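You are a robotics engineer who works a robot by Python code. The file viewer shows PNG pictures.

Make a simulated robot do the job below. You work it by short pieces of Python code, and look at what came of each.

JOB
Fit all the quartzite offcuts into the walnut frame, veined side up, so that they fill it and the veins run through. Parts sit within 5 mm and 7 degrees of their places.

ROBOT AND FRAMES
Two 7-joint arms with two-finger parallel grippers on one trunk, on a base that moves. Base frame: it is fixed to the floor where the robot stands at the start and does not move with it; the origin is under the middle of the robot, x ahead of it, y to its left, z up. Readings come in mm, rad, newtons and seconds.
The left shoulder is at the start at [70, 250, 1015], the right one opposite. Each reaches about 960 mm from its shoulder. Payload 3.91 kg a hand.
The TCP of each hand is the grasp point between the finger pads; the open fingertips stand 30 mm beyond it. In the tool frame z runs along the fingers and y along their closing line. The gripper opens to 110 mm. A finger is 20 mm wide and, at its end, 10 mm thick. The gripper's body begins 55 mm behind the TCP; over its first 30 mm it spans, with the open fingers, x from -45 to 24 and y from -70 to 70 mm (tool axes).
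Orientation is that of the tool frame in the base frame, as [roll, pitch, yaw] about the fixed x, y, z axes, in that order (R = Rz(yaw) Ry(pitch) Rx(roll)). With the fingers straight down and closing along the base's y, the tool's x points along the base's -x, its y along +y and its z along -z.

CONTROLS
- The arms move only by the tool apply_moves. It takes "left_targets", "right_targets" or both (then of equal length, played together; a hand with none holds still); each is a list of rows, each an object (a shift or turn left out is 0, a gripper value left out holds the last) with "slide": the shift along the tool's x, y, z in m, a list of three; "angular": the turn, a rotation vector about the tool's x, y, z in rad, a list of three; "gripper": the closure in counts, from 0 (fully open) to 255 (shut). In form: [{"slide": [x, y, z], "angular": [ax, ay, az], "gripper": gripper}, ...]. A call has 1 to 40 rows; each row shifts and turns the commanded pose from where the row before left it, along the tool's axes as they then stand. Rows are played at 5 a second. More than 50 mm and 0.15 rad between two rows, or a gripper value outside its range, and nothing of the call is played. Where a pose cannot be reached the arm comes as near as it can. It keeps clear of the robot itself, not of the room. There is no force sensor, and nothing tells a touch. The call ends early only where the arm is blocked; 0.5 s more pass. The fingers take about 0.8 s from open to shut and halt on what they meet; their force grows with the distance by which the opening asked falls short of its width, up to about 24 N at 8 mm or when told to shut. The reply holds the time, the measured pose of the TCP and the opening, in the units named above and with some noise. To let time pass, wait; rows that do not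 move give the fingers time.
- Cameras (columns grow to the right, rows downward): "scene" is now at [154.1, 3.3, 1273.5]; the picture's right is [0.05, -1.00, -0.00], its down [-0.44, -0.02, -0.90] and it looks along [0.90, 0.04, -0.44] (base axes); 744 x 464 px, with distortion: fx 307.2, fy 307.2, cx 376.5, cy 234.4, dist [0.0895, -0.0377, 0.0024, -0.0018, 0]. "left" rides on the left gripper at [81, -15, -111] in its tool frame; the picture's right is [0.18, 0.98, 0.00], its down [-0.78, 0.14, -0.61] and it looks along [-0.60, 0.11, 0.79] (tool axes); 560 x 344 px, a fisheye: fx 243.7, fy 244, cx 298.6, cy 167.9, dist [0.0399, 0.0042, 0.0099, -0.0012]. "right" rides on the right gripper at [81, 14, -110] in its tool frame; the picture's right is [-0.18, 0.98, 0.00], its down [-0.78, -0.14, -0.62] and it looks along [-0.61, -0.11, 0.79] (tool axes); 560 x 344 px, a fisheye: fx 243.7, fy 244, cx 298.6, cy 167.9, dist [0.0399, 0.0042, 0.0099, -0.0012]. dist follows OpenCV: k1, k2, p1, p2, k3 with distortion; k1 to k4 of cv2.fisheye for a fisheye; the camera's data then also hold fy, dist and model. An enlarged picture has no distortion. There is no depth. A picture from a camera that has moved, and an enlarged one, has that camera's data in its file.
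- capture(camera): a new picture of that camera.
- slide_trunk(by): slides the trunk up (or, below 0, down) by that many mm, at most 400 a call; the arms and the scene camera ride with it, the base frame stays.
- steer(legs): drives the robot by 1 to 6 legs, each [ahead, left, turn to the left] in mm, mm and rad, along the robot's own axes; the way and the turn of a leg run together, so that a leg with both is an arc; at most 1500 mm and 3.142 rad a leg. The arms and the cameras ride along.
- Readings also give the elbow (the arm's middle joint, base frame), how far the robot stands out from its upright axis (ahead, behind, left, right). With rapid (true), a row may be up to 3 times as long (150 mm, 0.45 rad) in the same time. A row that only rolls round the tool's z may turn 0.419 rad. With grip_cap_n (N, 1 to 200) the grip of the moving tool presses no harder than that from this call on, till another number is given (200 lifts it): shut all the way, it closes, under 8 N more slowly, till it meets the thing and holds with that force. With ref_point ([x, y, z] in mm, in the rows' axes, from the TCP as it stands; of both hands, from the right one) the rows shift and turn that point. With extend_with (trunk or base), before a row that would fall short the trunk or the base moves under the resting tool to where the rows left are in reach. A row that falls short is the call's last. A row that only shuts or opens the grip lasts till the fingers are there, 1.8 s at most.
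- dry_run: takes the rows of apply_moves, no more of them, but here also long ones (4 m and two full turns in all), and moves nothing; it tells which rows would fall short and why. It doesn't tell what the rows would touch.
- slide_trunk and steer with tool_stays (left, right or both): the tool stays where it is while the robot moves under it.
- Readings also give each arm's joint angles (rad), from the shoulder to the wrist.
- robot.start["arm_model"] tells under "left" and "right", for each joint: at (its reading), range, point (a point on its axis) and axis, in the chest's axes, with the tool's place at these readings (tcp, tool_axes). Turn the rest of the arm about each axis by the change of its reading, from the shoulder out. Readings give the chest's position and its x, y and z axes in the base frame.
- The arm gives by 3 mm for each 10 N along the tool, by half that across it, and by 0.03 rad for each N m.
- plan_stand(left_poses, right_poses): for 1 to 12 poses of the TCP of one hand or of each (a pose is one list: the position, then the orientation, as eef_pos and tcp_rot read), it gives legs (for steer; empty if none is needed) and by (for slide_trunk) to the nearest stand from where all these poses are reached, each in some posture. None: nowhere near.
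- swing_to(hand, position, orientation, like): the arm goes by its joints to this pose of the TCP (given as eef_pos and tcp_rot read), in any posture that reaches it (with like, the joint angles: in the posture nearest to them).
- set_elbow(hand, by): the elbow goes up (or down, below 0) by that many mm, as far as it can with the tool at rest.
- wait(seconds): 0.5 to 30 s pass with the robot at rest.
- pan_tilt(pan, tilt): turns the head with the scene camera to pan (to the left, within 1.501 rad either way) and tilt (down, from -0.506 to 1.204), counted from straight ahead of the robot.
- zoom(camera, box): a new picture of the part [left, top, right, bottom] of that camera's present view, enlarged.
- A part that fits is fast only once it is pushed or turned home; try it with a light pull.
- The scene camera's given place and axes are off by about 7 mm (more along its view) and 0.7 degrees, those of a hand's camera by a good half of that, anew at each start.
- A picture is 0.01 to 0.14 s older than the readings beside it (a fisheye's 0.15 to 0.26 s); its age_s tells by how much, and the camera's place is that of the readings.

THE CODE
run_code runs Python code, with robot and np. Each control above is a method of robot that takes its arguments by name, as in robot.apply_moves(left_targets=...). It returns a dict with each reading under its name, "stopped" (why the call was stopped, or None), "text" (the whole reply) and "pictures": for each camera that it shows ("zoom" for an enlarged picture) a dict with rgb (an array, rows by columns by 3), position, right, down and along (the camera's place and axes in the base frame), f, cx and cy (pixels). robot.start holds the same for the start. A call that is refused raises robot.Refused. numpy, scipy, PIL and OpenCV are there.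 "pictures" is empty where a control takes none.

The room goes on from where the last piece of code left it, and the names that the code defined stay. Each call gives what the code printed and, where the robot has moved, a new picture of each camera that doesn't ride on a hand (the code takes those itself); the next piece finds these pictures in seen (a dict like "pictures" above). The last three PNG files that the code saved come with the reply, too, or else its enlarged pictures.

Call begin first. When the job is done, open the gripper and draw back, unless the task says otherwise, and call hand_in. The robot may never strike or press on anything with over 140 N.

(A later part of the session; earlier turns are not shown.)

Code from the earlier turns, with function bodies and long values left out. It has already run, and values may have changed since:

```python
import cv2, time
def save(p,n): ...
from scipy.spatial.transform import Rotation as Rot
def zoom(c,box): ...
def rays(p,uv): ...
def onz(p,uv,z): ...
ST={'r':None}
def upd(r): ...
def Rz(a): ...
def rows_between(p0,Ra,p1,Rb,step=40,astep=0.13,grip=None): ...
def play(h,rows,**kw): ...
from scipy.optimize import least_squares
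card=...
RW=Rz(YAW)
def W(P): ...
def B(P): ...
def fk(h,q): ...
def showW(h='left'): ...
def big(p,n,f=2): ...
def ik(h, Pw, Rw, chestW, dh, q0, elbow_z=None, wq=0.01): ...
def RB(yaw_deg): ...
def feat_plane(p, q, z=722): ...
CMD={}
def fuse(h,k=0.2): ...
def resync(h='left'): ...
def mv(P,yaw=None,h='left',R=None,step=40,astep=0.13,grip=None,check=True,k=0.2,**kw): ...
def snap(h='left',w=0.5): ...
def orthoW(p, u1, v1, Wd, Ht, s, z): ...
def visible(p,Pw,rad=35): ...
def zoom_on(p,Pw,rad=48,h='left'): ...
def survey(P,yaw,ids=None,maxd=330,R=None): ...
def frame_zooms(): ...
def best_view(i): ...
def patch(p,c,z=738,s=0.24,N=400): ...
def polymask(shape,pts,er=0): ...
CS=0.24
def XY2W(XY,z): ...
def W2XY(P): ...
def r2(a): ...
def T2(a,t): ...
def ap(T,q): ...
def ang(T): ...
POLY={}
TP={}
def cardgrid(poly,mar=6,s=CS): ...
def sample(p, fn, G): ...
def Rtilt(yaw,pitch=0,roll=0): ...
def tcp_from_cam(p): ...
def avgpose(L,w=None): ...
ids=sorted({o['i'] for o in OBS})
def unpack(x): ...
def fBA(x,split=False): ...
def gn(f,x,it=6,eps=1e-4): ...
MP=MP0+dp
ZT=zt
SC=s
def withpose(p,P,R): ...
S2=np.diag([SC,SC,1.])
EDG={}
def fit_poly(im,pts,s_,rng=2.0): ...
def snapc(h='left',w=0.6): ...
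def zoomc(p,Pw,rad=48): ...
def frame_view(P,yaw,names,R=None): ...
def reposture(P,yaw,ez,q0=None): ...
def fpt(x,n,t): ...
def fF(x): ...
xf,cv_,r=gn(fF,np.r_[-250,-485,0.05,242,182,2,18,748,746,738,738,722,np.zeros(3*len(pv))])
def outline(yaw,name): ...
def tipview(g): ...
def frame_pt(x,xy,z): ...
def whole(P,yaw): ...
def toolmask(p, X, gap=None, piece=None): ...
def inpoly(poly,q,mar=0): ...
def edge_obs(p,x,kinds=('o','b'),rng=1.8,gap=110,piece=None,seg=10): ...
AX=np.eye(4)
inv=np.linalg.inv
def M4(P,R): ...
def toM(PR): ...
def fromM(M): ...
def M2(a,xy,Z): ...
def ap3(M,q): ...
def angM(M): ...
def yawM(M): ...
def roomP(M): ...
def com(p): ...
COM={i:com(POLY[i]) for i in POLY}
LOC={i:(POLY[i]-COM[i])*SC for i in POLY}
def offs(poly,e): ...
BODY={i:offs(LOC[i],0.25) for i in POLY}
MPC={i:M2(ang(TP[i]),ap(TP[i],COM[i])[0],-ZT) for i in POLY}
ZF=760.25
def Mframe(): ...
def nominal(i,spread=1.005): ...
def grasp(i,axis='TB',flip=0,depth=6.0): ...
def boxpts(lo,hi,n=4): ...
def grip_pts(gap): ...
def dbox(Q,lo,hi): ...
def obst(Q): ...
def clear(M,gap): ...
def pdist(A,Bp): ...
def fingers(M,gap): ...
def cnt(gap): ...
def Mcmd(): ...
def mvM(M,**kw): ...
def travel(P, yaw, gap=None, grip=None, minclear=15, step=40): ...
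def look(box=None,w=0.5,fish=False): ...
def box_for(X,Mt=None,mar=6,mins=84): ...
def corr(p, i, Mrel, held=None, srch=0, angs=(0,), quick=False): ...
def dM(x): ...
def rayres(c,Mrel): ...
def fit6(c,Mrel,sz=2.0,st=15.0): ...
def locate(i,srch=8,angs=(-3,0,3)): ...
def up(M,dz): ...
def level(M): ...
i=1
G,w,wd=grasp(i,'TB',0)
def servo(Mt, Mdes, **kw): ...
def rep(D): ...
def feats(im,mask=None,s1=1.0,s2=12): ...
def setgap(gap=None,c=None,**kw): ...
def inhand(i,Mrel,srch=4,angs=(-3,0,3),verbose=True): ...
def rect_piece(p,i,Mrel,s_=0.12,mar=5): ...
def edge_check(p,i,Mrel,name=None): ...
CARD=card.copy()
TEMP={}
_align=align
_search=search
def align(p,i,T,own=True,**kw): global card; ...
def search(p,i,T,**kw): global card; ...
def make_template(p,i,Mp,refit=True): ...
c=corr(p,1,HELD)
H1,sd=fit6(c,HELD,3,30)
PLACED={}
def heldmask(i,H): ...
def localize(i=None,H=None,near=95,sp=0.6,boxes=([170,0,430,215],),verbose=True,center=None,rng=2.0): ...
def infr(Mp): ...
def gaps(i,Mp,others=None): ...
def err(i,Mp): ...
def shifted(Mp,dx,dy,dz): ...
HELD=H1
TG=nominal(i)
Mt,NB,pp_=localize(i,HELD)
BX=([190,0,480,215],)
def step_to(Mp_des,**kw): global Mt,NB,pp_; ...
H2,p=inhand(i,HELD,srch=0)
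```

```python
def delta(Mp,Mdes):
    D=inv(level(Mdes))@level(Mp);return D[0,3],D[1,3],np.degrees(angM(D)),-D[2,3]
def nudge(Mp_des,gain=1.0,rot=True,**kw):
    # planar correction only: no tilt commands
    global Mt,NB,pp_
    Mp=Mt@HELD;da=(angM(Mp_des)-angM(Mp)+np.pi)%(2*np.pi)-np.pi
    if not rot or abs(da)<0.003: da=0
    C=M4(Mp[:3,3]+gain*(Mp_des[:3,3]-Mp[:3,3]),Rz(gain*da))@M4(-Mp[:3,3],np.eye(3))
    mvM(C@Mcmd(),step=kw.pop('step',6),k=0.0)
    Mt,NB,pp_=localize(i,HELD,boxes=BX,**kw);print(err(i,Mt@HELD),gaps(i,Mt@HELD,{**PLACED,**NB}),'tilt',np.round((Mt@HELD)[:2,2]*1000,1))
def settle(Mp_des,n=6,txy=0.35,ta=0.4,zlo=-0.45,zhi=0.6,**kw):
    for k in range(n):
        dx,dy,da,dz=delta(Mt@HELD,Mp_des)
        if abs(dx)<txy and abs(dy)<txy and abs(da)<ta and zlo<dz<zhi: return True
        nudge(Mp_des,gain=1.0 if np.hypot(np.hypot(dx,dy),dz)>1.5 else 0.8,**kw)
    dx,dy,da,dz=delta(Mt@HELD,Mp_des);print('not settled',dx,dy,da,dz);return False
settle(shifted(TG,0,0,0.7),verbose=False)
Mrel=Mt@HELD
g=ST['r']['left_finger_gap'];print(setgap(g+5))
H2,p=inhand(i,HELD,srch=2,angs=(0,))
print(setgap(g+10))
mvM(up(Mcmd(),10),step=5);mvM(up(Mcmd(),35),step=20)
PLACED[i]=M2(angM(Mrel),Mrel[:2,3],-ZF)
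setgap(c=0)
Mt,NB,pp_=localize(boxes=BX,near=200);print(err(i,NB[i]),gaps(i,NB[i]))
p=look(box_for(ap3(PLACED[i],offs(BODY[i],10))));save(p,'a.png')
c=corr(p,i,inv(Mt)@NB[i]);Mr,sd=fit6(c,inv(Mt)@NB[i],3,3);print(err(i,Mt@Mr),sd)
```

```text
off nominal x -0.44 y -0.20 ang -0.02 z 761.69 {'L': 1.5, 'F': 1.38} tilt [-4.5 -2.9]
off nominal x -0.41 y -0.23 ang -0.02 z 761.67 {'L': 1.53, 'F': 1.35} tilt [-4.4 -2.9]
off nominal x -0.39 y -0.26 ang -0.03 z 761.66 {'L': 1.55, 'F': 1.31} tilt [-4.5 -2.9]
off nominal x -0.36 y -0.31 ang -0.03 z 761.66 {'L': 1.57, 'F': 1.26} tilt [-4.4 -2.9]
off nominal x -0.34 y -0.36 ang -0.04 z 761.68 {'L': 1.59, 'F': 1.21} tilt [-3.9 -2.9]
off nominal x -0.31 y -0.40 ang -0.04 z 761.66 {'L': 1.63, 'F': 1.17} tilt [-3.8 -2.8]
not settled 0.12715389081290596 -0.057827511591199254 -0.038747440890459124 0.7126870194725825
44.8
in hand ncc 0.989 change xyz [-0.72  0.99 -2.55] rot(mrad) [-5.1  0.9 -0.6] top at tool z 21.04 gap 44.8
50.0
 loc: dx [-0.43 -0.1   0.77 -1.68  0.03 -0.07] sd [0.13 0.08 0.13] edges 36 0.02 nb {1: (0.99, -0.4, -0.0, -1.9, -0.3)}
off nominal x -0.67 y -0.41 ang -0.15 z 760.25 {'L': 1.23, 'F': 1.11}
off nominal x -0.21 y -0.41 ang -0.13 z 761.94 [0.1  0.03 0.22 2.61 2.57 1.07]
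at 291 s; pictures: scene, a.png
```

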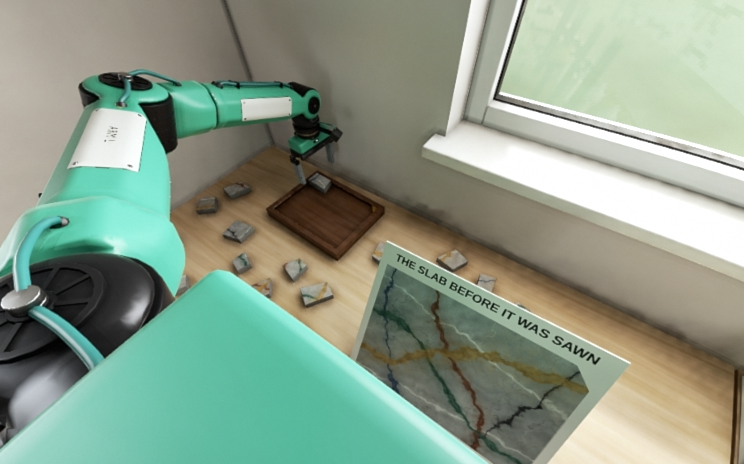

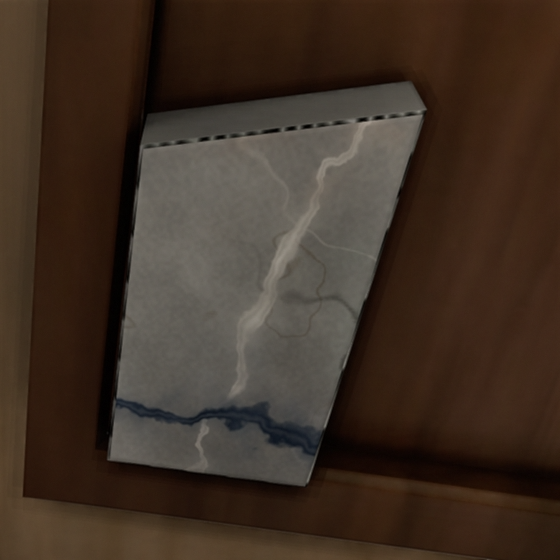

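```python
ZF=761.8
PLACED[1]=M2(angM(Mt@Mr),(Mt@Mr)[:2,3],-ZF)
NOM={j:nominal(j) for j in POLY}
for j in sorted(POLY): print(j,gaps(j,NOM[j],NOM))
def pick(j,flip,depth=6.0,axis='TB',retemp=False,open_=18,via=None):
    global i,G,HELD
    i=j;G,w,wd=grasp(i,axis,flip,depth);Mg=MPC[i]@G
    for P,y in (via or []): travel(P,y,grip=cnt(w+open_),gap=w+open_)
    travel(roomP(up(Mg,80)),yawM(Mg),grip=cnt(w+open_),gap=w+open_); mvM(up(Mg,42),step=20)
    p,c,Mt,Mp=locate(i)
    assert c['ncc']>0.85
    if retemp:
        Mp,d,ncc=make_template(p,i,M2(angM(Mp),Mp[:2,3],Mp[2,3]));print('template',round(ncc,3),np.round(d,1).tolist());BODY[i]=offs(LOC[i],0.3);G,w,wd=grasp(i,axis,flip,depth)
    MPC[i]=level(Mp)
    def planar(Mt,Mdes,dz=0):
        da=(angM(Mdes)-angM(Mt)+np.pi)%(2*np.pi)-np.pi
        return M4(Mdes[:3,3]+[0,0,-dz],Rz(da))@M4(-Mt[:3,3],np.eye(3))@Mcmd()
    print('clear',clear(MPC[i]@G,w+open_))
    mvM(planar(Mt,MPC[i]@G),step=14)
    for k in range(3):
        p,c,Mt,Mp=locate(i,srch=3,angs=(0,));D=inv(level(Mp)@G)@Mt;print('grasp error',rep(D))
        if abs(D[0,3])<1.5 and abs(D[1,3])<1.0 and abs(D[2,3])<0.7: break
        mvM(planar(Mt,level(Mp)@G),step=5,k=0.0)
    Hpre=inv(Mt)@Mp
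    setgap(w+2);g=setgap(c=255)
    Hg=M2(angM(inv(G)),[Hpre[0,3],inv(G)[1,3]],Hpre[2,3])
    H0,p=inhand(i,Hg)
    assert abs(g-w)<4
    mvM(up(Mcmd(),10),step=5); mvM(up(Mcmd(),50),step=20)
    H1,p=inhand(i,H0,srch=3,angs=(0,))
    Hl=M4(H1[:3,3],Hpre[:3,:3]@Rz(angM(H1)-angM(Hpre)))
    HELD,sd=fit6(corr(p,i,H1),Hl,1,2.0);print('held',rep(G@HELD),'depth %.2f'%(30-HELD[2,3]));showW()
    return p
travel([480,330,860],40)
p=pick(2,0);save(p,'a.png')
```

```text
1 {'L': 1.51, 'F': 1.24, 2: 1.1, 10: 1.16, 12: 1.18}
2 {'F': 1.24, 1: 1.1, 9: 1.08, 10: 1.2, 14: 0.94}
3 {'L': 1.45, 'N': 1.22, 11: 6.03, 15: 0.77, 17: 1.05}
4 {'R': 1.5, 5: 1.1, 6: 1.01, 7: 1.1, 8: 1.12, 16: 1.2}
5 {'R': 1.49, 'N': 1.07, 4: 1.1, 6: 6.01, 16: 0.81}
6 {4: 1.01, 5: 6.01, 7: 0.9, 8: 6.71, 9: 0.97, 11: 1.15, 16: 1.09, 18: 1.17}
7 {4: 1.1, 6: 0.9, 8: 1.16, 9: 1.11, 13: 1.4, 14: 1.17}
8 {'R': 1.45, 4: 1.12, 6: 6.71, 7: 1.16, 13: 1.18, 14: 9.29}
9 {2: 1.08, 6: 0.97, 7: 1.11, 10: 0.98, 11: 1.17, 14: 1.16}
10 {1: 1.16, 2: 1.2, 9: 0.98, 11: 0.95, 12: 1.08, 15: 6.75}
11 {3: 6.03, 6: 1.15, 9: 1.17, 10: 0.95, 12: 0.84, 15: 1.2, 17: 1.09, 18: 1.09}
12 {'L': 1.38, 1: 1.18, 10: 1.08, 11: 0.84, 15: 1.11}
13 {'R': 1.36, 'F': 1.29, 7: 1.4, 8: 1.18, 14: 1.06}
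14 {'F': 1.29, 2: 0.94, 7: 1.17, 8: 9.29, 9: 1.16, 13: 1.06}
15 {'L': 1.34, 3: 0.77, 10: 6.75, 11: 1.2, 12: 1.11, 17: 0.82}
16 {'N': 0.96, 4: 1.2, 5: 0.81, 6: 1.09, 18: 1.09}
17 {'N': 1.24, 3: 1.05, 11: 1.09, 15: 0.82, 18: 1.17}
18 {'N': 1.24, 6: 1.17, 11: 1.09, 16: 1.09, 17: 1.17}
located 2 ncc 0.996 [403.72 549.46 740.02] ang 109.81 moved [-0.38  0.19]
clear (39, 'left')
located 2 ncc 0.991 [404.56 549.35 739.74] ang 109.79 moved [ 0.11 -0.84]
grasp error xyz [-1.01  0.27  1.46] rot(mrad) [-0.5  1.9 -5.8]
located 2 ncc 0.992 [403.76 549.24 739.86] ang 109.83 moved [ 0.22 -0.04]
grasp error xyz [-0.21 -0.5  -0.68] rot(mrad) [-0.6  1.4  3. ]
in hand ncc 0.970 change xyz [-0.28 -0.18  0.09] rot(mrad) [-3.  -2.7 -3.3] top at tool z 24.76 gap 43.6
in hand ncc 0.965 change xyz [-0.07 -0.    0.23] rot(mrad) [ 1.  -0.   0.4] top at tool z 24.99 gap 43.7
held xyz [-0.15 -0.17  0.95] rot(mrad) [-0.1 -1.7 -2.6] depth 5.05
left tcp [406.29 548.52 825.7 ] yaw -21.82 zaxis [-0.001, -0.001, -1.0] gap 43.7 elbow [ 120.16  351.03 1148.  ] q [1.183, 1.328, -1.613, 0.829, 1.796, -1.201, -0.922] chest [ -56.31 -280.   1191.7 ] t 303.2
at 303 s; pictures: scene, a.png
```

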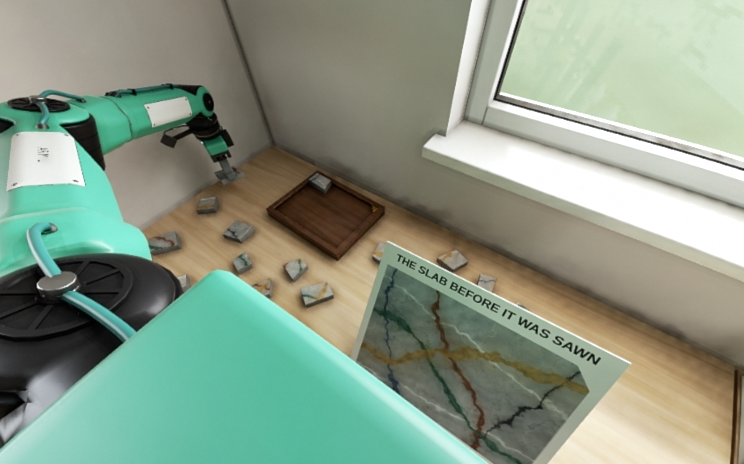

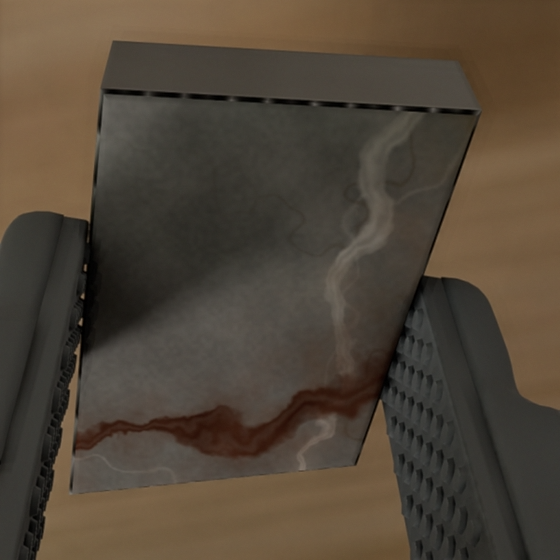

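```python
def mingap(Mp,nb,rim=True):
    g=gaps(i,Mp,nb);v=[x for k,x in g.items() if rim or not isinstance(k,str)]
    if rim and i==13:
        A=ap3(infr(Mp),BODY[i])[:,:2];v.append(((xf[3]/2+xf[4]/2-BRASS)-(A[:,0]-A[:,1]).max())/2**0.5)
    return v or [10]
BRASS=20.5
def nearby(M): return {j:m for j,m in PLACED.items() if j!=i and np.linalg.norm(m[:2,3]-M[:2,3])<95}
def target(nb):
    T0=nominal(i);f=lambda x:np.r_[x[:2],x[2]/20,[3*max(0,1.05-g) for g in (mingap2(shifted(T0,x[0],x[1],0)@dM([0,0,0,0,0,x[2]]),nb))]]
    x=least_squares(f,np.zeros(3),diff_step=None).x
    return shifted(T0,x[0],x[1],0)@dM([0,0,0,0,0,x[2]])
def mingap2(Mp,nb):
    A=ap3(infr(Mp),BODY[i])[:,:2]
    return [A[:,0].min()+xf[3]/2,xf[3]/2-A[:,0].max(),A[:,1].min()+xf[4]/2,xf[4]/2-A[:,1].max()]+[pdist(A,ap3(infr(m),BODY[j])[:,:2]) for j,m in nb.items()]
def best_off(T,nb,rim,cap=3.0,R=5):
    best=(-99,)
    for dx in np.arange(-R,R+.1,0.5):
        for dy in np.arange(-R,R+.1,0.5):
            v=mingap(shifted(T,dx,dy,0),nb,rim);s=min(min(v),cap)+0.1*np.mean(np.minimum(v,cap))-0.02*np.hypot(dx,dy)
            if s>best[0]: best=(s,dx,dy,min(v))
    return best[1:]
def upd_nb():
    for j in NB: PLACED[j]=level(NB[j]);PLACED[j][2,3]=-ZF
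def approach(via=None):
    global Mt,NB,pp_,TG,HREL
    TG=target(nearby(nominal(i)));o1=best_off(TG,nearby(TG),False)
    Md=shifted(TG,o1[0],o1[1],27)@inv(level(HELD))
    for P,y in (via or []): travel(P,y)
    travel(roomP(up(Md,18)),yawM(Md));mvM(Md,step=10)
    Mt,NB,pp_=localize(i,HELD,boxes=BX);upd_nb();nb=nearby(TG)
    TG=target(nb);o1=best_off(TG,nb,False);o2=best_off(TG,nb,True)
    gap=ST['r']['left_finger_gap'];Ft=[np.vstack(f) for f in fingers(TG@inv(level(HELD)),gap)]+fingers(TG@inv(level(HELD)),gap+8)
    fd=min([pdist(f,ap3(m,BODY[j])[:,:2]) for f in Ft for j,m in nb.items()]+[99])
    HREL=0.5 if fd>1.0 else (30-HELD[2,3])+1.0
    print('target',err(i,TG),gaps(i,TG),'entry',o1,o2,'finger dist %.1f release h %.1f'%(fd,HREL));print(err(i,Mt@HELD),gaps(i,Mt@HELD))
    return o1,o2
def insert(o1,o2):
    tol=lambda o:float(np.clip(o[2]-1.0,0.35,1.2))
    assert settle(shifted(TG,o1[0],o1[1],22),txy=tol(o1),ta=0.8,zlo=-1.5,zhi=5.5,verbose=False)
    if o2[2]<2.0 or np.hypot(o1[0]-o2[0],o1[1]-o2[1])>1:
        nudge(shifted(TG,o1[0],o1[1],13),verbose=False)
        assert settle(shifted(TG,o2[0],o2[1],12),txy=tol(o2),ta=0.6,zlo=-1.2,zhi=2.5,verbose=False)
    nudge(shifted(TG,o2[0]*0.6,o2[1]*0.6,HREL+1.8),verbose=False)
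    ok=settle(shifted(TG,0,0,HREL),verbose=False,zlo=-0.45,zhi=0.9);upd_nb();return ok
def release(name='a.png'):
    global Mt,NB,pp_
    Mrel=Mt@HELD;g=ST['r']['left_finger_gap'];setgap(g+5);upd(robot.wait(seconds=0.5))
    mvM(up(Mcmd(),9),step=5);mvM(up(Mcmd(),30),step=20,grip=cnt(min(g+40,80)))
    PLACED[i]=M2(angM(Mrel),Mrel[:2,3],-ZF)
    Mt,NB,pp_=localize(boxes=BX,near=100)
    p=look(box_for(ap3(PLACED[i],offs(BODY[i],14))),w=0);p=withpose(p,*fromM(Mt));save(p,name)
    c=corr(p,i,inv(Mt)@PLACED[i],srch=4);Mr,sd=fit6(c,inv(Mt)@PLACED[i],5,30);Mp=Mt@Mr;upd_nb()
    print('RESULT',i,'ncc %.3f'%c['ncc'],err(i,Mp),'tilt',np.round(Mp[:2,2]*1000,1),gaps(i,PLACED[i]),'| moved at release',np.round(delta(PLACED[i],Mrel)[:3],2))
o1,o2=approach(via=[([460,380,850],30)])
print(insert(o1,o2));save(pp_,'b.png')
```

```text
loc: dx [-0.47  0.08 -0.11  0.34 -0.77 -0.54] sd [0.36 0.1  0.16] edges 20 0.02 nb {1: (0.94, 0.2, -0.1, 9.9, 0.0)}
target off nominal x 0.17 y -0.41 ang 0.20 z 761.80 {'F': 1.05, 1: 1.02} entry (np.float64(2.0), np.float64(-0.5), 3.08) (np.float64(3.0), np.float64(2.0), 3.05) finger dist 12.2 release h 0.5
off nominal x 1.87 y -2.44 ang -0.02 z 788.66 {'F': -0.84, 1: 3.09}
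off nominal x 1.93 y -0.50 ang -0.06 z 783.21 {'F': 1.12, 1: 2.61} tilt [-6.  -1.3]
off nominal x 1.99 y 0.24 ang 0.56 z 775.54 {'F': 1.47, 1: 2.63} tilt [-4.8  0. ]
off nominal x 2.95 y 0.88 ang 0.00 z 773.74 {'F': 2.46, 1: 3.26} tilt [-3.8  1.3]
off nominal x 2.50 y 1.31 ang -0.03 z 763.96 {'F': 2.91, 1: 2.7} tilt [-3.7 -0.3]
off nominal x 0.84 y -0.97 ang 0.43 z 761.88 {'F': 0.34, 1: 1.87} tilt [-1.7  3.4]
off nominal x 0.33 y -0.74 ang 0.56 z 762.34 {'F': 0.49, 1: 1.29} tilt [-2.3  2.2]
True
at 315 s; pictures: scene, b.png
```

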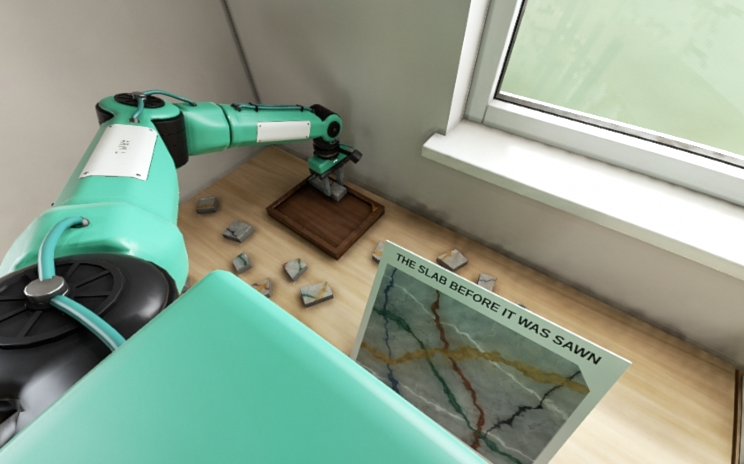

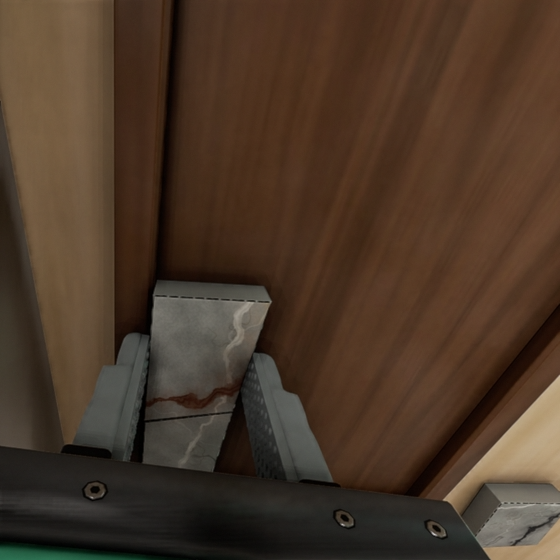

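```python
release()
def overview(P,yaw,name='b.png',box=[150,0,470,215]):
    travel(P,yaw,grip=0,gap=110);M,nb,p=localize(boxes=(box,),near=400,center=xf[:2]);
    for j in nb: print(j,err(j,nb[j]),gaps(j,nb[j],{**PLACED,**nb}))
    save(p,name);return M,nb,p
M,nb,p=overview([520,290,850],0)
```

```text
loc: dx [-0.13 -0.    0.14 -0.55 -1.57 -1.02] sd [0.27 0.09 0.13] edges 33 0.05 nb {1: (0.96, 0.1, 0.1, -10.0, -0.0), 2: (0.99, -0.1, 0.2, -5.4, -0.0)}
RESULT 2 ncc 0.997 off nominal x 0.30 y -0.45 ang 0.21 z 762.31 tilt [0.2 0.9] {'F': 0.9, 1: 0.82} | moved at release [-0.08  0.22 -0.31]
 loc: dx [-0.27  0.05  0.06 -0.55 -0.4   0.49] sd [0.14 0.11 0.08] edges 37 0.01 nb {1: (0.98, -0.1, 0.0, -1.0, -0.1), 2: (0.98, -0.1, -0.0, 0.1, -0.0)}
1 off nominal x 0.05 y -0.40 ang -0.19 z 761.80 {'L': 1.93, 'F': 1.1, 2: 0.82}
2 off nominal x 0.20 y -0.53 ang 0.25 z 761.80 {'F': 0.89, 1: 0.82}
at 321 s; pictures: scene, a.png, b.png
```

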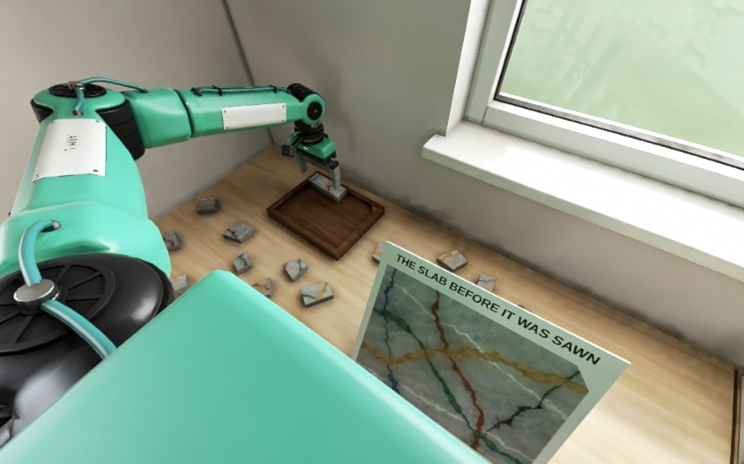

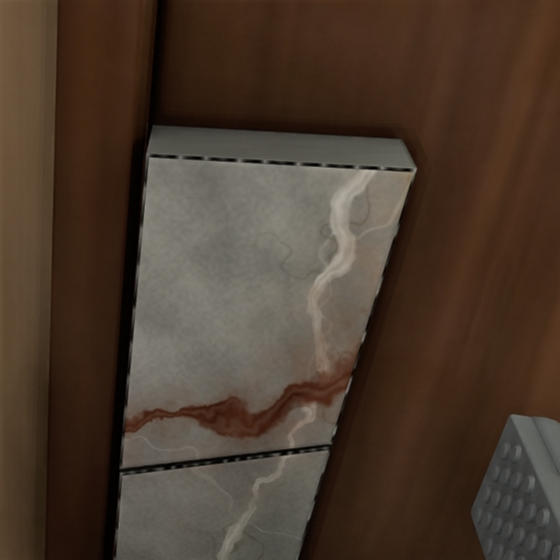

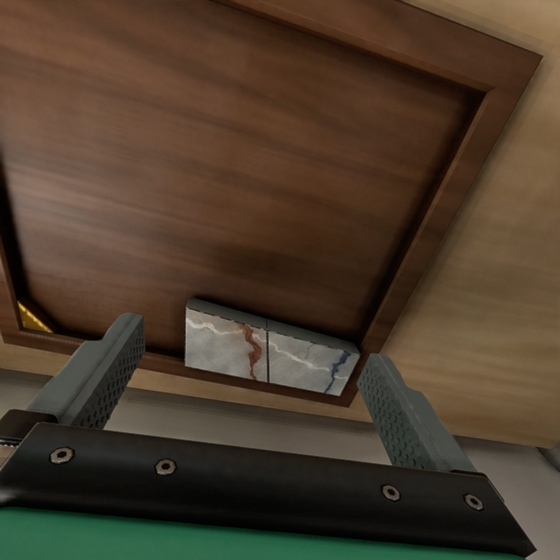

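```python
ZF=762.1
for j in PLACED: PLACED[j][2,3]=-ZF
def localize(i=None,H=None,near=95,sp=0.6,boxes=([170,0,430,215],),verbose=True,center=None,rng=2.0,nbsd=0.25,srch=4):
    ps=[look(b,w=0.5 if k==0 else 0) for k,b in enumerate(boxes)];M0=toM(ps[0]['tcp']);hm=heldmask(i,H)
    for k in range(1,len(ps)): ps[k]=withpose(ps[k],*ps[0]['tcp'])
    M=M0;cs=None;PB=[ap3(PLACED[j],BODY[j])[:,:2] for j in PLACED]
    for rep_ in range(2):
        qs=[withpose(p,*fromM(M)) for p in ps];EO=[]
        for z in qs:
            for kind,ax,sg,uv,o in edge_obs(z,xf,rng=rng if rep_==0 else 1.2,gap=z['gap'],piece=hm,kinds=('o',)):
                Q=np.vstack([W2XY(W(onz(z,uv,zz_))) for zz_ in (ZF,xf[7])])
                if not any(inpoly(b,Q,3.0).any() for b in PB): EO.append((kind=='o',ax,sg,*(z['tcp'][1].T@rays(z,uv)[0])))
        EO=np.array(EO).reshape(-1,6)
        if cs is None:
            cs=[];ctr=M[:2,3] if center is None else center
            for j in PLACED:
                if np.linalg.norm(PLACED[j][:2,3]-ctr)<near:
                    best=None
                    for z in qs:
                        c=corr(z,j,inv(M)@PLACED[j],held=hm,srch=srch)
                        if c and c['ncc']>0.8 and (best is None or c['area']>best['area']): best=c
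                    if best: best['frac']=best['area']/cv2.contourArea(offs(LOC[j],-1.7).astype(np.float32));cs.append(best)
        def f(x,split=False):
            Mt=M0@dM(x[:6]);out=[x[:3]/sp,x[3:5]/1.0,[x[5]/2.0]];E=np.zeros(0)
            if len(EO):
                o=ap3(Mt,MP)[0];d=EO[:,3:]@Mt[:3,:3].T;Z=-np.where(EO[:,0]>0,xf[7],xf[8]);X=o+d*((Z-o[2])/d[:,2])[:,None]
                q=(X[:,:2]-xf[:2])@r2(xf[2]);ax=EO[:,1].astype(int);E=EO[:,2]*q[np.arange(len(q)),ax]-np.where(ax==0,xf[3],xf[4])/2-EO[:,0]*xf[6]
                out.append(E/0.15/np.sqrt(np.sqrt(1+(E/0.2)**2)))
            for k,c in enumerate(cs):
                y=x[6+4*k:10+4*k];rb=lambda e:e/np.sqrt(np.sqrt(1+(e/2)**2))
                out+=[rayres(c,inv(Mt)@PLACED[c['i']]@dM([y[0],y[1],y[3],0,0,y[2]]))/(0.07 if c['frac']>0.6 else 0.15),rb(y[:2]/nbsd),[rb(y[2]/(nbsd*16)),y[3]/0.25]]
            return E if split else np.concatenate(out)
        x,cv_,r=gn(f,np.zeros(6+4*len(cs)),8);M=M0@dM(x[:6]);E=f(x,True)
    NB={}
    for k,c in enumerate(cs):
        y=x[6+4*k:10+4*k]
        if c['frac']>0.6 or np.hypot(y[0],y[1])>0.6: NB[c['i']]=PLACED[c['i']]@dM([y[0],y[1],0,0,0,y[2]])
    if verbose: print(' loc: dx',np.round(x[:6],2),'sd',np.round(np.sqrt(np.diag(cv_))[:3],2),'edges',len(EO),'%.2f'%(np.median(np.abs(E)) if len(E) else 0),'nb',{c['i']:(round(float(c['frac']),1),round(float(c['ncc']),2),*np.round(x[6+4*k:10+4*k],1).tolist()) for k,c in enumerate(cs)})
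    return M,NB,withpose(ps[0],*fromM(M))
def overview(P,yaw,name='b.png',boxes=([150,0,470,215],)):
    global NB
    travel(P,yaw,grip=0,gap=110);M,NB,p=localize(boxes=boxes,near=400,center=xf[:2],nbsd=2.0);upd_nb()
    for j in NB: print(j,err(j,NB[j]),gaps(j,NB[j]))
    save(p,name);return M,p
M,p=overview([520,290,850],0)
def armclear(pts=None):
    if pts is None:
        r=ST['r'];C=np.array(r['chest axes']).T;pts=W(fk('left',r['left_joint angles'])[2]@C.T+np.array(r['chest position']))
    t=np.linspace(0,1,20)[:,None];a=obst(pts[1]+(pts[3]-pts[1])*t);b=obst(pts[3]+(pts[5]-pts[3])*t)
    return (a[0]-70,a[1]),(b[0]-52,b[1])
_grasp=grasp;TILT={}
def grasp(i,axis='TB',flip=0,depth=6.0):
    G,w,wd=_grasp(i,axis,flip,depth);t=np.radians(TILT.get(i,0))
    return G@M4([0,0,30],np.eye(3))@M4([0,0,0],Rot.from_rotvec([0,-t,0]).as_matrix())@M4([0,0,-30],np.eye(3)),w,wd
TILT[14]=10
G,w,wd=grasp(14,'TB',0,6.5);Mg=MPC[14]@G
for dz in (0,20,42,70):
    Mx=up(Mg,dz);P,R=fromM(Mx);q,e,pts=ik('left',W(P),RW.T@R,W(ST['r']['chest position']),0,np.array(ST['r']['left_joint angles']),elbow_z=1160)
    print(dz,roomP(Mx),clear(Mx,w+18),q,round(e,1),pts[3].round(),pts[5].round(),armclear(pts))
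print(clear(nominal(14)@G,w+8))
```

```text
loc: dx [-0.22  0.05  0.02 -0.49 -0.65 -0.26] sd [0.14 0.11 0.09] edges 37 0.02 nb {1: (1.0, 0.98, 0.0, 0.2, -1.0, -0.0), 2: (1.0, 0.98, -0.0, 0.1, 0.5, 0.1)}
1 off nominal x 0.15 y -0.22 ang -0.19 z 762.10 {'L': 2.02, 'F': 1.28, 2: 0.74}
2 off nominal x 0.20 y -0.39 ang 0.28 z 762.10 {'F': 1.02, 1: 0.74}
0 [ 534.82 -128.78  763.3 ] (34, 'sill') [ 1.51  0.53 -2.15  1.64  1.32 -0.84  0.77] 0.0 [ 364.  157. 1160.] [ 505. -114.  950.] ((174, 'card'), (38, 'sill'))
20 [ 534.82 -128.78  783.3 ] (34, 'sill') [ 1.5   0.56 -2.08  1.67  1.31 -0.91  0.76] 0.0 [ 357.  168. 1160.] [ 505. -114.  970.] ((180, 'card'), (38, 'sill'))
42 [ 534.82 -128.78  805.3 ] (30, 'sill') [ 1.5   0.59 -2.01  1.7   1.31 -0.97  0.74] 0.0 [ 351.  178. 1160.] [ 505. -114.  992.] ((185, 'card'), (38, 'sill'))
70 [ 534.82 -128.78  833.3 ] (27, 'sill') [ 1.49  0.63 -1.93  1.73  1.32 -1.06  0.72] 0.0 [ 344.  189. 1160.] [ 505. -114. 1020.] ((191, 'card'), (40, 'sill'))
(33, 'back')
at 322 s; pictures: scene, b.png
```

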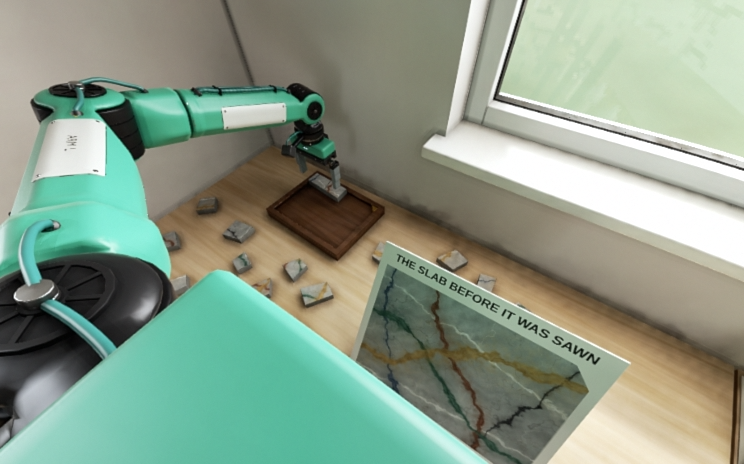

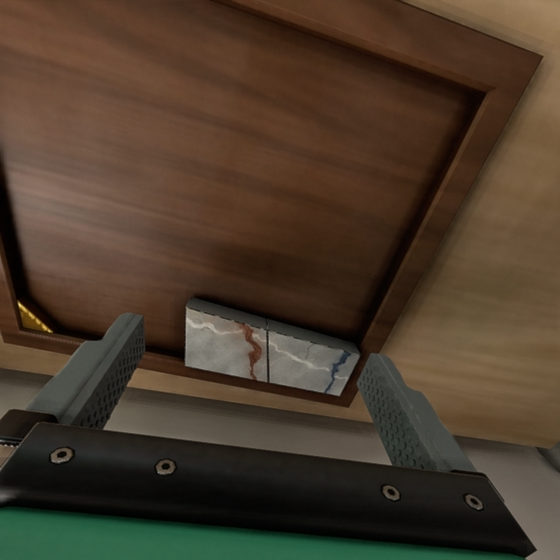

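```python
def RBt(yaw,t): return RB(yaw)@Rot.from_rotvec([0,-np.radians(t),0]).as_matrix()
def tiltM(M): return np.degrees(np.arcsin(np.clip(M[2,0],-1,1)))
def yawM(M):
    y=90-np.degrees(np.arctan2(-M[0,1],M[1,1]));return (y+190)%360-190
def travel(P,yaw,gap=None,grip=None,minclear=15,step=40,tilt=0):
    M0=Mcmd();y0=yawM(M0);t0=tiltM(M0);P0=roomP(M0);P=np.array(P,float);gap=gap or ST['r']['left_finger_gap']
    for t in np.linspace(0,1,21)[1:]:
        c=clear(toM((B(P0+(P-P0)*t),RBt(y0+(yaw-y0)*t,t0+(tilt-t0)*t))),gap)
        if c[0]<minclear: raise RuntimeError(f'path too close {c} at {t}')
    n=int(max(np.ceil(abs(yaw-y0)/100+1e-6),np.ceil(np.linalg.norm(P-P0)/170)))
    for k in range(1,n+1):
        mv(P0+(P-P0)*k/n,R=RBt(y0+(yaw-y0)*k/n,t0+(tilt-t0)*k/n),grip=grip,step=step,astep=0.14)
        a=armclear()
        if min(a[0][0],a[1][0])<30: print('ARM NEAR',a)
        if min(a[0][0],a[1][0])<12: raise RuntimeError('arm too near')
def mv(P,yaw=None,h='left',R=None,step=40,astep=0.13,grip=None,check=True,k=0.2,**kw):
    p,Ra=CMD[h]; Rb=R if R is not None else (RB(yaw) if yaw is not None else Ra); Pb=B(P)
    rows=rows_between(p,Ra,Pb,Rb,step,astep,grip)
    if check:
        t=robot.dry_run(**{h+'_targets':rows[:40]})['text']
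        if 'every row' not in t: raise RuntimeError('NOT MOVED: '+t)
    r=play(h,rows,**kw)
    if r.get('stopped'):
        resync(h); raise RuntimeError('stopped: '+str(r['stopped']))
    CMD[h]=(Pb,Rb); fuse(h,k); return r
print(tiltM(Mg),yawM(Mg))
travel([490,120,850],yawM(Mg),grip=cnt(w+18),tilt=10);showW()
travel([500,-100,845],yawM(Mg),tilt=10);showW();print(armclear())
robot.pan_tilt(pan=0.3,tilt=0.9)
big(look(),'a.png')
```

```text
9.999999999999998 -26.975726381106824
left tcp [491.6  120.73 849.  ] yaw -27.09 zaxis [0.156, -0.073, -0.985] gap 65.1 elbow [ 165.26  335.72 1148.4 ] q [1.314, 1.204, -1.66, 1.833, 1.347, -1.107, 0.202] chest [ -55.57 -282.16 1191.2 ] t 323.9
Traceback (most recent call last):
  File "code59", line 29, in <module>
    travel([500,-100,845],yawM(Mg),tilt=10);showW();print(armclear())
    ~~~~~~^^^^^^^^^^^^^^^^^^^^^^^^^^^^^^^^^
  File "code59", line 10, in travel
    if c[0]<minclear: raise RuntimeError(f'path too close {c} at {t}')
                      ^^^^^^^^^^^^^^^^^^^^^^^^^^^^^^^^^^^^^^^^^^^^^^^^
RuntimeError: path too close (14, 'card') at 0.9
at 324 s; pictures: scene
```

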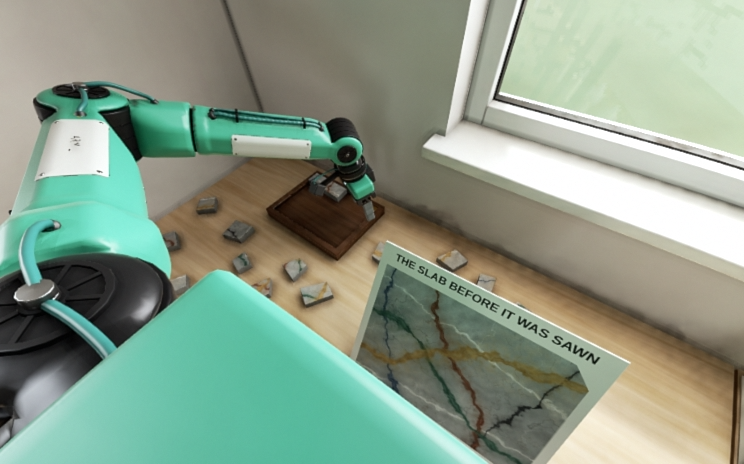

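```python
travel([522,60,825],yawM(Mg),tilt=10)
travel([527,-60,815],yawM(Mg),tilt=10,step=25);showW();print(armclear(),clear(Mcmd(),65))
travel(roomP(up(Mg,45)),yawM(Mg),tilt=10,step=25);showW();print(armclear(),clear(Mcmd(),65))
robot.pan_tilt(pan=0.3,tilt=0.9)
big(look(),'a.png');save(zoom('scene',[220,90,480,290]),'b.png')
```

```text
left tcp [524.78 -61.56 814.6 ] yaw -26.98 zaxis [0.156, -0.072, -0.985] gap 65.1 elbow [ 287.97  243.62 1104.9 ] q [1.292, 0.81, -1.691, 1.777, 1.203, -1.154, 0.579] chest [ -54.51 -282.14 1190.1 ] t 326.9
((205, 'card'), (50, 'sill')) (38, 'sill')
left tcp [ 535.39 -128.79  808.  ] yaw -26.98 zaxis [0.155, -0.074, -0.985] gap 65.1 elbow [ 326.31  198.21 1094.4 ] q [1.285, 0.656, -1.689, 1.714, 1.18, -1.182, 0.674] chest [ -54.57 -282.07 1190.  ] t 328.1
((171, 'card'), (39, 'sill')) (30, 'sill')
at 330 s; pictures: scene, a.png, b.png
```

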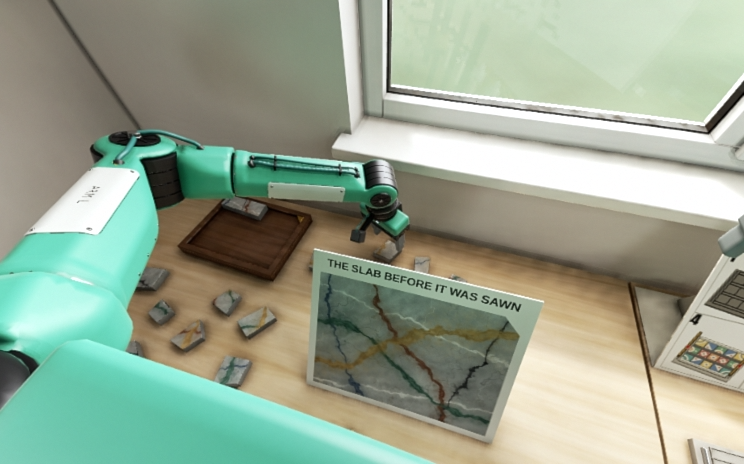

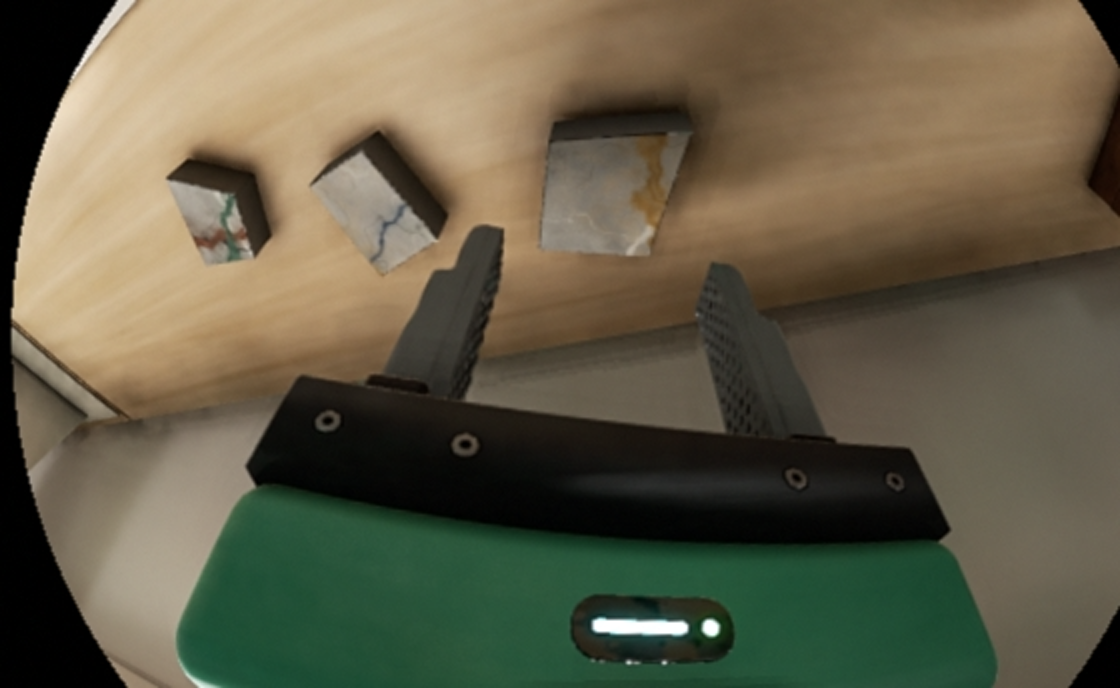

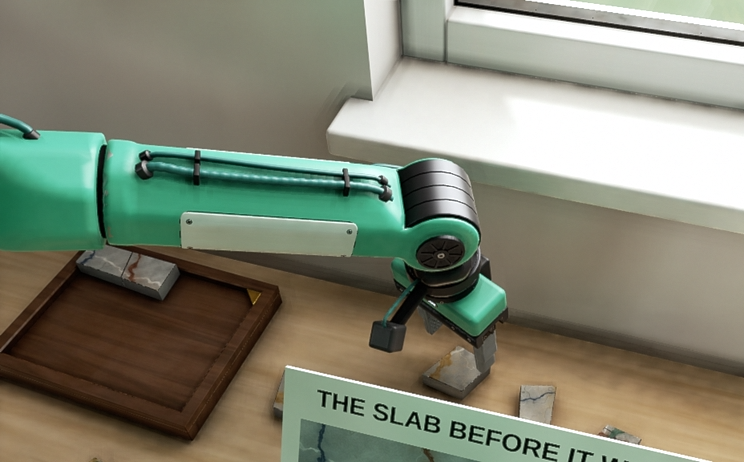

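```python
def planar(Mt,Mdes,dz=0):
    da=np.radians(yawM(Mt)-yawM(Mdes));da=(da+np.pi)%(2*np.pi)-np.pi
    return M4(Mdes[:3,3]+[0,0,-dz],Rz(da))@M4(-Mt[:3,3],np.eye(3))@Mcmd()
def pick(j,flip,depth=6.0,axis='TB',retemp=False,open_=18,via=None,hover=80,lift=50,srch=8,angs=(-3,0,3)):
    global i,G,HELD
    i=j;G,w,wd=grasp(i,axis,flip,depth);Mg=MPC[i]@G;tl=TILT.get(i,0)
    for P,y in (via or []): travel(P,y,grip=cnt(w+open_),gap=w+open_)
    travel(roomP(up(Mg,hover)),yawM(Mg),grip=cnt(w+open_),gap=w+open_,tilt=tl); mvM(up(Mg,42),step=20)
    p,c,Mt,Mp=locate(i,srch,angs)
    assert c['ncc']>0.85
    if retemp:
        Mp,d,ncc=make_template(p,i,level(Mp));print('template',round(ncc,3),np.round(d,1).tolist());BODY[i]=offs(LOC[i],0.3);G,w,wd=grasp(i,axis,flip,depth)
    MPC[i]=level(Mp)
    cl=clear(MPC[i]@G,w+open_);print('clear',cl,armclear());assert cl[0]>15
    mvM(planar(Mt,MPC[i]@G,1.0),step=14)
    for k in range(4):
        p,c,Mt,Mp=locate(i,srch=3,angs=(0,));D=inv(level(Mp)@G)@Mt;print('grasp error',rep(D))
        if (abs(D[0,3])<1.5 and abs(D[1,3])<1.0 and abs(D[2,3])<0.7) or k==3: break
        mvM(planar(Mt,level(Mp)@G),step=5,k=0.0)
    Hpre=inv(Mt)@Mp
    setgap(w+2);g=setgap(c=255)
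    Hg=M4([Hpre[0,3],inv(G)[1,3],Hpre[2,3]],inv(G)[:3,:3])
    H0,p=inhand(i,Hg)
    assert abs(g-w)<4
    mvM(up(Mcmd(),10),step=5); mvM(up(Mcmd(),lift-10),step=20)
    H1,p=inhand(i,H0,srch=3,angs=(0,))
    Hl=M4(H1[:3,3],Hpre[:3,:3]@Rz(angM(inv(Hpre)@H1)))
    HELD,sd=fit6(corr(p,i,H1),Hl,1,2.0);print('held',rep(G@HELD),'depth %.2f'%tipdepth());showW()
    return p
def tipdepth(): return ap3(inv(HELD),np.array([[10,0,30],[-10,0,30]]))[:,2].max()
def approach(via=None):
    global Mt,NB,pp_,TG,HREL
    TG=target(nearby(nominal(i)));o1=best_off(TG,nearby(TG),False);tl=TILT.get(i,0)
    Md=shifted(TG,o1[0],o1[1],27)@inv(HELD)
    for P,y in (via or []): travel(P,y,tilt=tl)
    travel(roomP(up(Md,18)),yawM(Md),tilt=tl);mvM(Md,step=10)
    Mt,NB,pp_=localize(i,HELD,boxes=BX);upd_nb();nb=nearby(TG)
    TG=target(nb);o1=best_off(TG,nb,False);o2=best_off(TG,nb,True)
    gap=ST['r']['left_finger_gap'];Ft=fingers(TG@inv(HELD),gap)+fingers(TG@inv(HELD),gap+8)
    fd=min([pdist(f,ap3(m,BODY[j])[:,:2]) for f in Ft for j,m in nb.items()]+[99])
    HREL=0.5 if fd>1.0 else tipdepth()+1.0
    print('target',err(i,TG),gaps(i,TG),'entry',np.round(o1,1),np.round(o2,1),'finger dist %.1f release h %.1f'%(fd,HREL),clear(Mcmd(),gap),armclear());print(err(i,Mt@HELD),gaps(i,Mt@HELD))
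    return o1,o2
p=pick(14,0,depth=6.5,retemp=True,hover=43,lift=48);save(p,'a.png')
travel([527,-60,820],yawM(Mcmd()),tilt=10,step=25);travel([520,80,835],yawM(Mcmd()),tilt=10,step=25)
```

```text
located 14 ncc 0.968 [ 537.44 -129.53  740.2 ] ang 115.36 moved [0.03 0.22]
template 0.967 [[-0.1, -0.1], [-0.1, -0.1], [-0.0, 0.0], [0.1, 0.1]]
clear (34, 'sill') ((171, 'card'), (40, 'sill'))
located 14 ncc 0.954 [ 538.11 -130.11  739.5 ] ang 115.28 moved [ 0.59 -0.68]
grasp error xyz [ 0.67 -0.34 -1.92] rot(mrad) [ 3.4 -2.3 -3.3]
located 14 ncc 0.952 [ 537.92 -129.6   739.99] ang 115.24 moved [ 0.08 -0.49]
grasp error xyz [-0.02 -0.23  0.08] rot(mrad) [ 3.8 -3.4  6.3]
in hand ncc 0.923 change xyz [ 0.06 -0.08 -0.27] rot(mrad) [-2.3 -0.8 -9.5] top at tool z 22.83 gap 46.9
in hand ncc 0.904 change xyz [-0.28  0.06  0.42] rot(mrad) [-1.5 -2.2  0.9] top at tool z 23.29 gap 46.9
held xyz [ 0.04 -0.03 -0.08] rot(mrad) [-3.   1.1 -8.7] depth 8.33
left tcp [ 533.52 -129.41  811.5 ] yaw -27.32 zaxis [0.151, -0.082, -0.985] gap 46.9 elbow [ 324.4   196.89 1094.  ] q [1.285, 0.66, -1.681, 1.719, 1.187, -1.185, 0.661] chest [ -54.3  -282.22 1189.8 ] t 338.8
at 342 s; pictures: scene, a.png
```

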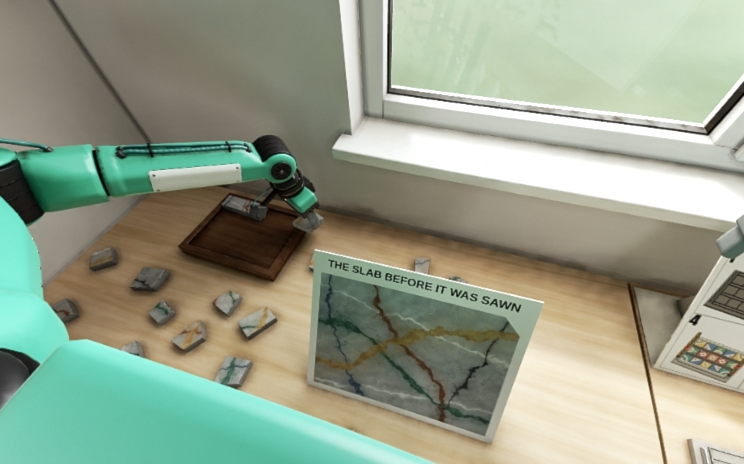

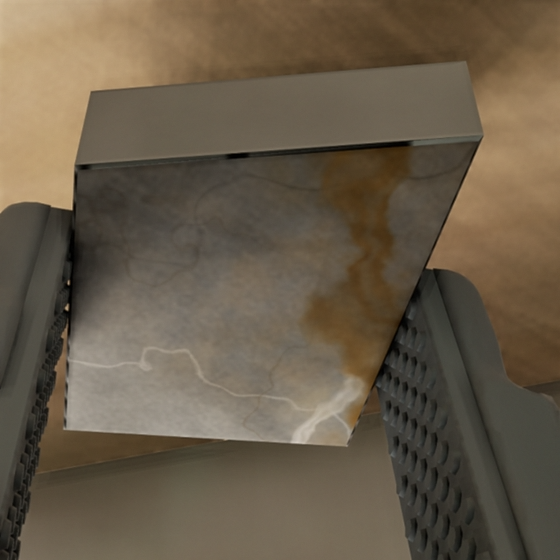

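```python
robot.pan_tilt(pan=0.6,tilt=0.9)
o1,o2=approach(via=[([490,180,850],10),([500,220,850],80)])
ok=insert(o1,o2);print(ok);save(pp_,'b.png')
if ok: release()
```

```text
loc: dx [ 0.19  0.02 -0.07 -0.21 -0.78 -1.06] sd [0.35 0.1  0.17] edges 20 0.03 nb {2: (0.2, 0.97, -0.0, -0.1, -1.5, 0.0)}
target off nominal x 0.55 y -0.36 ang 0.23 z 762.10 {'F': 1.06, 2: 1.01} entry [2. 0. 3.] [2.5 2.  3.1] finger dist 13.3 release h 0.5 (34, 'back') ((179, 'posts'), (49, 'back'))
off nominal x 1.97 y 0.15 ang 0.28 z 788.43 {'F': 1.54, 2: 2.4}
off nominal x 3.38 y -0.32 ang 0.32 z 775.02 {'F': 1.06, 2: 3.87} tilt [-0.9 -0.1]
off nominal x 4.34 y 1.72 ang 0.33 z 774.88 {'F': 3.09, 2: 4.66} tilt [-0.9 -0.7]
off nominal x 2.42 y 1.24 ang 0.34 z 773.98 {'F': 2.6, 2: 2.8} tilt [-0.4 -0.7]
off nominal x 1.89 y 1.49 ang 0.33 z 764.75 {'F': 2.86, 2: 2.24} tilt [-1.1 -0.1]
off nominal x 0.70 y -0.79 ang 0.35 z 762.36 {'F': 0.57, 2: 1.25} tilt [-0.9 -0.9]
off nominal x 0.55 y -0.77 ang 0.34 z 762.40 {'F': 0.6, 2: 1.09} tilt [-0.9 -0.8]
off nominal x 1.01 y -0.04 ang 0.31 z 762.64 {'F': 1.34, 2: 1.48} tilt [-0.9  0.1]
off nominal x 0.59 y -0.94 ang 0.32 z 763.13 {'F': 0.44, 2: 1.13} tilt [-0.4 -0.7]
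off nominal x 0.15 y -0.42 ang 0.32 z 762.44 {'F': 0.95, 2: 0.66} tilt [-1.  -0.3]
off nominal x -0.15 y 0.98 ang 0.31 z 762.81 {'F': 2.36, 2: 0.23} tilt [-0.  -0.5]
not settled -0.6970526726342143 1.33961731576278 0.07443494140494848 0.2087839382807033
False
at 360 s; pictures: scene, b.png
```

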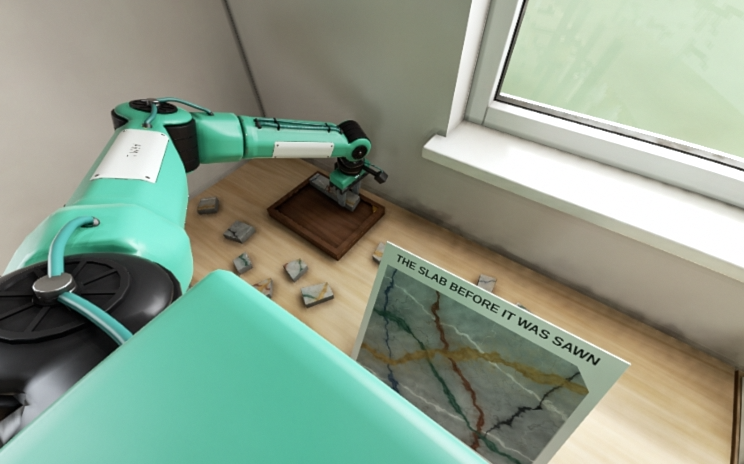

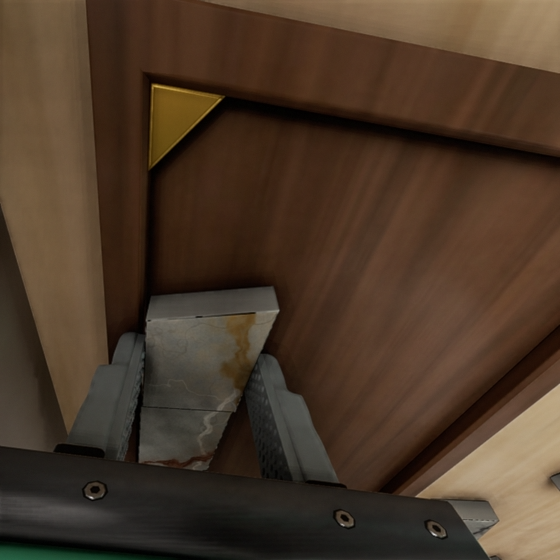

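```python
def final(n=10):
    for k in range(n+1):
        Mp=Mt@HELD;nb={**nearby(TG),**{j:m for j,m in NB.items()}};g=gaps(i,Mp,nb);dx,dy,da,dz=delta(Mp,shifted(TG,0,0,HREL))
        gmin=min([v for kk,v in g.items() if not isinstance(kk,str)]+[9]);rmin=min([v for kk,v in g.items() if isinstance(kk,str)]+[9])
        mx=0.9 if 'R' in g else 0.4;my=0.9 if 'N' in g else 0.4
        if gmin>0.15 and rmin>0.15 and -1.1<dx<mx and -1.1<dy<my and abs(da)<0.5 and -0.55<dz<1.2: upd_nb();return True
        if k==n: break
        bx=0 if 'R' in g else -0.25;by=0 if 'N' in g else -0.25
        nudge(shifted(TG,bx,by,HREL+0.2),gain=0.85 if np.linalg.norm([dx,dy,dz])>2 else 0.6,rot=abs(da)>0.3,verbose=False)
    print('not settled');return False
def settle(Mp_des,n=8,txy=0.35,ta=0.4,zlo=-0.45,zhi=0.6,**kw):
    for k in range(n+1):
        dx,dy,da,dz=delta(Mt@HELD,Mp_des)
        if abs(dx)<txy and abs(dy)<txy and abs(da)<ta and zlo<dz<zhi: return True
        if k<n: nudge(Mp_des,gain=0.9 if np.hypot(np.hypot(dx,dy),dz)>2 else 0.6,rot=abs(da)>0.3,**kw)
    print('not settled',dx,dy,da,dz);return False
def insert(o1,o2):
    tol=lambda o:float(np.clip(o[2]-1.2,0.4,1.4))
    assert settle(shifted(TG,o1[0],o1[1],22),txy=tol(o1),ta=0.8,zlo=-1.5,zhi=5.5,verbose=False)
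    if o2[2]<2.0 or np.hypot(o1[0]-o2[0],o1[1]-o2[1])>1:
        nudge(shifted(TG,o1[0],o1[1],14),verbose=False)
        assert settle(shifted(TG,o2[0],o2[1],13),txy=tol(o2),ta=0.6,zlo=-1.2,zhi=2.5,verbose=False)
    nudge(shifted(TG,o2[0]*0.6,o2[1]*0.6,HREL+1.5),verbose=False)
    return final()
ok=final();print(ok)
if ok: release()
```

```text
off nominal x 0.37 y -0.57 ang 0.34 z 763.18 {'F': 0.8, 2: 0.89} tilt [-0.1 -0.3]
True
 loc: dx [ 0.07 -0.43  0.27  0.77 -1.19  0.22] sd [0.22 0.09 0.14] edges 32 0.05 nb {2: (1.0, 0.96, -0.2, -0.3, 0.6, -0.0), 14: (1.0, 0.96, 0.2, -0.3, -0.7, 0.1)}
RESULT 14 ncc 0.961 off nominal x 0.44 y -0.74 ang 0.27 z 762.06 tilt [-3.1  1.9] {'F': 0.54, 2: 1.26} | moved at release [ 0.19 -0.27 -0.04]
at 365 s; pictures: scene, a.png
```

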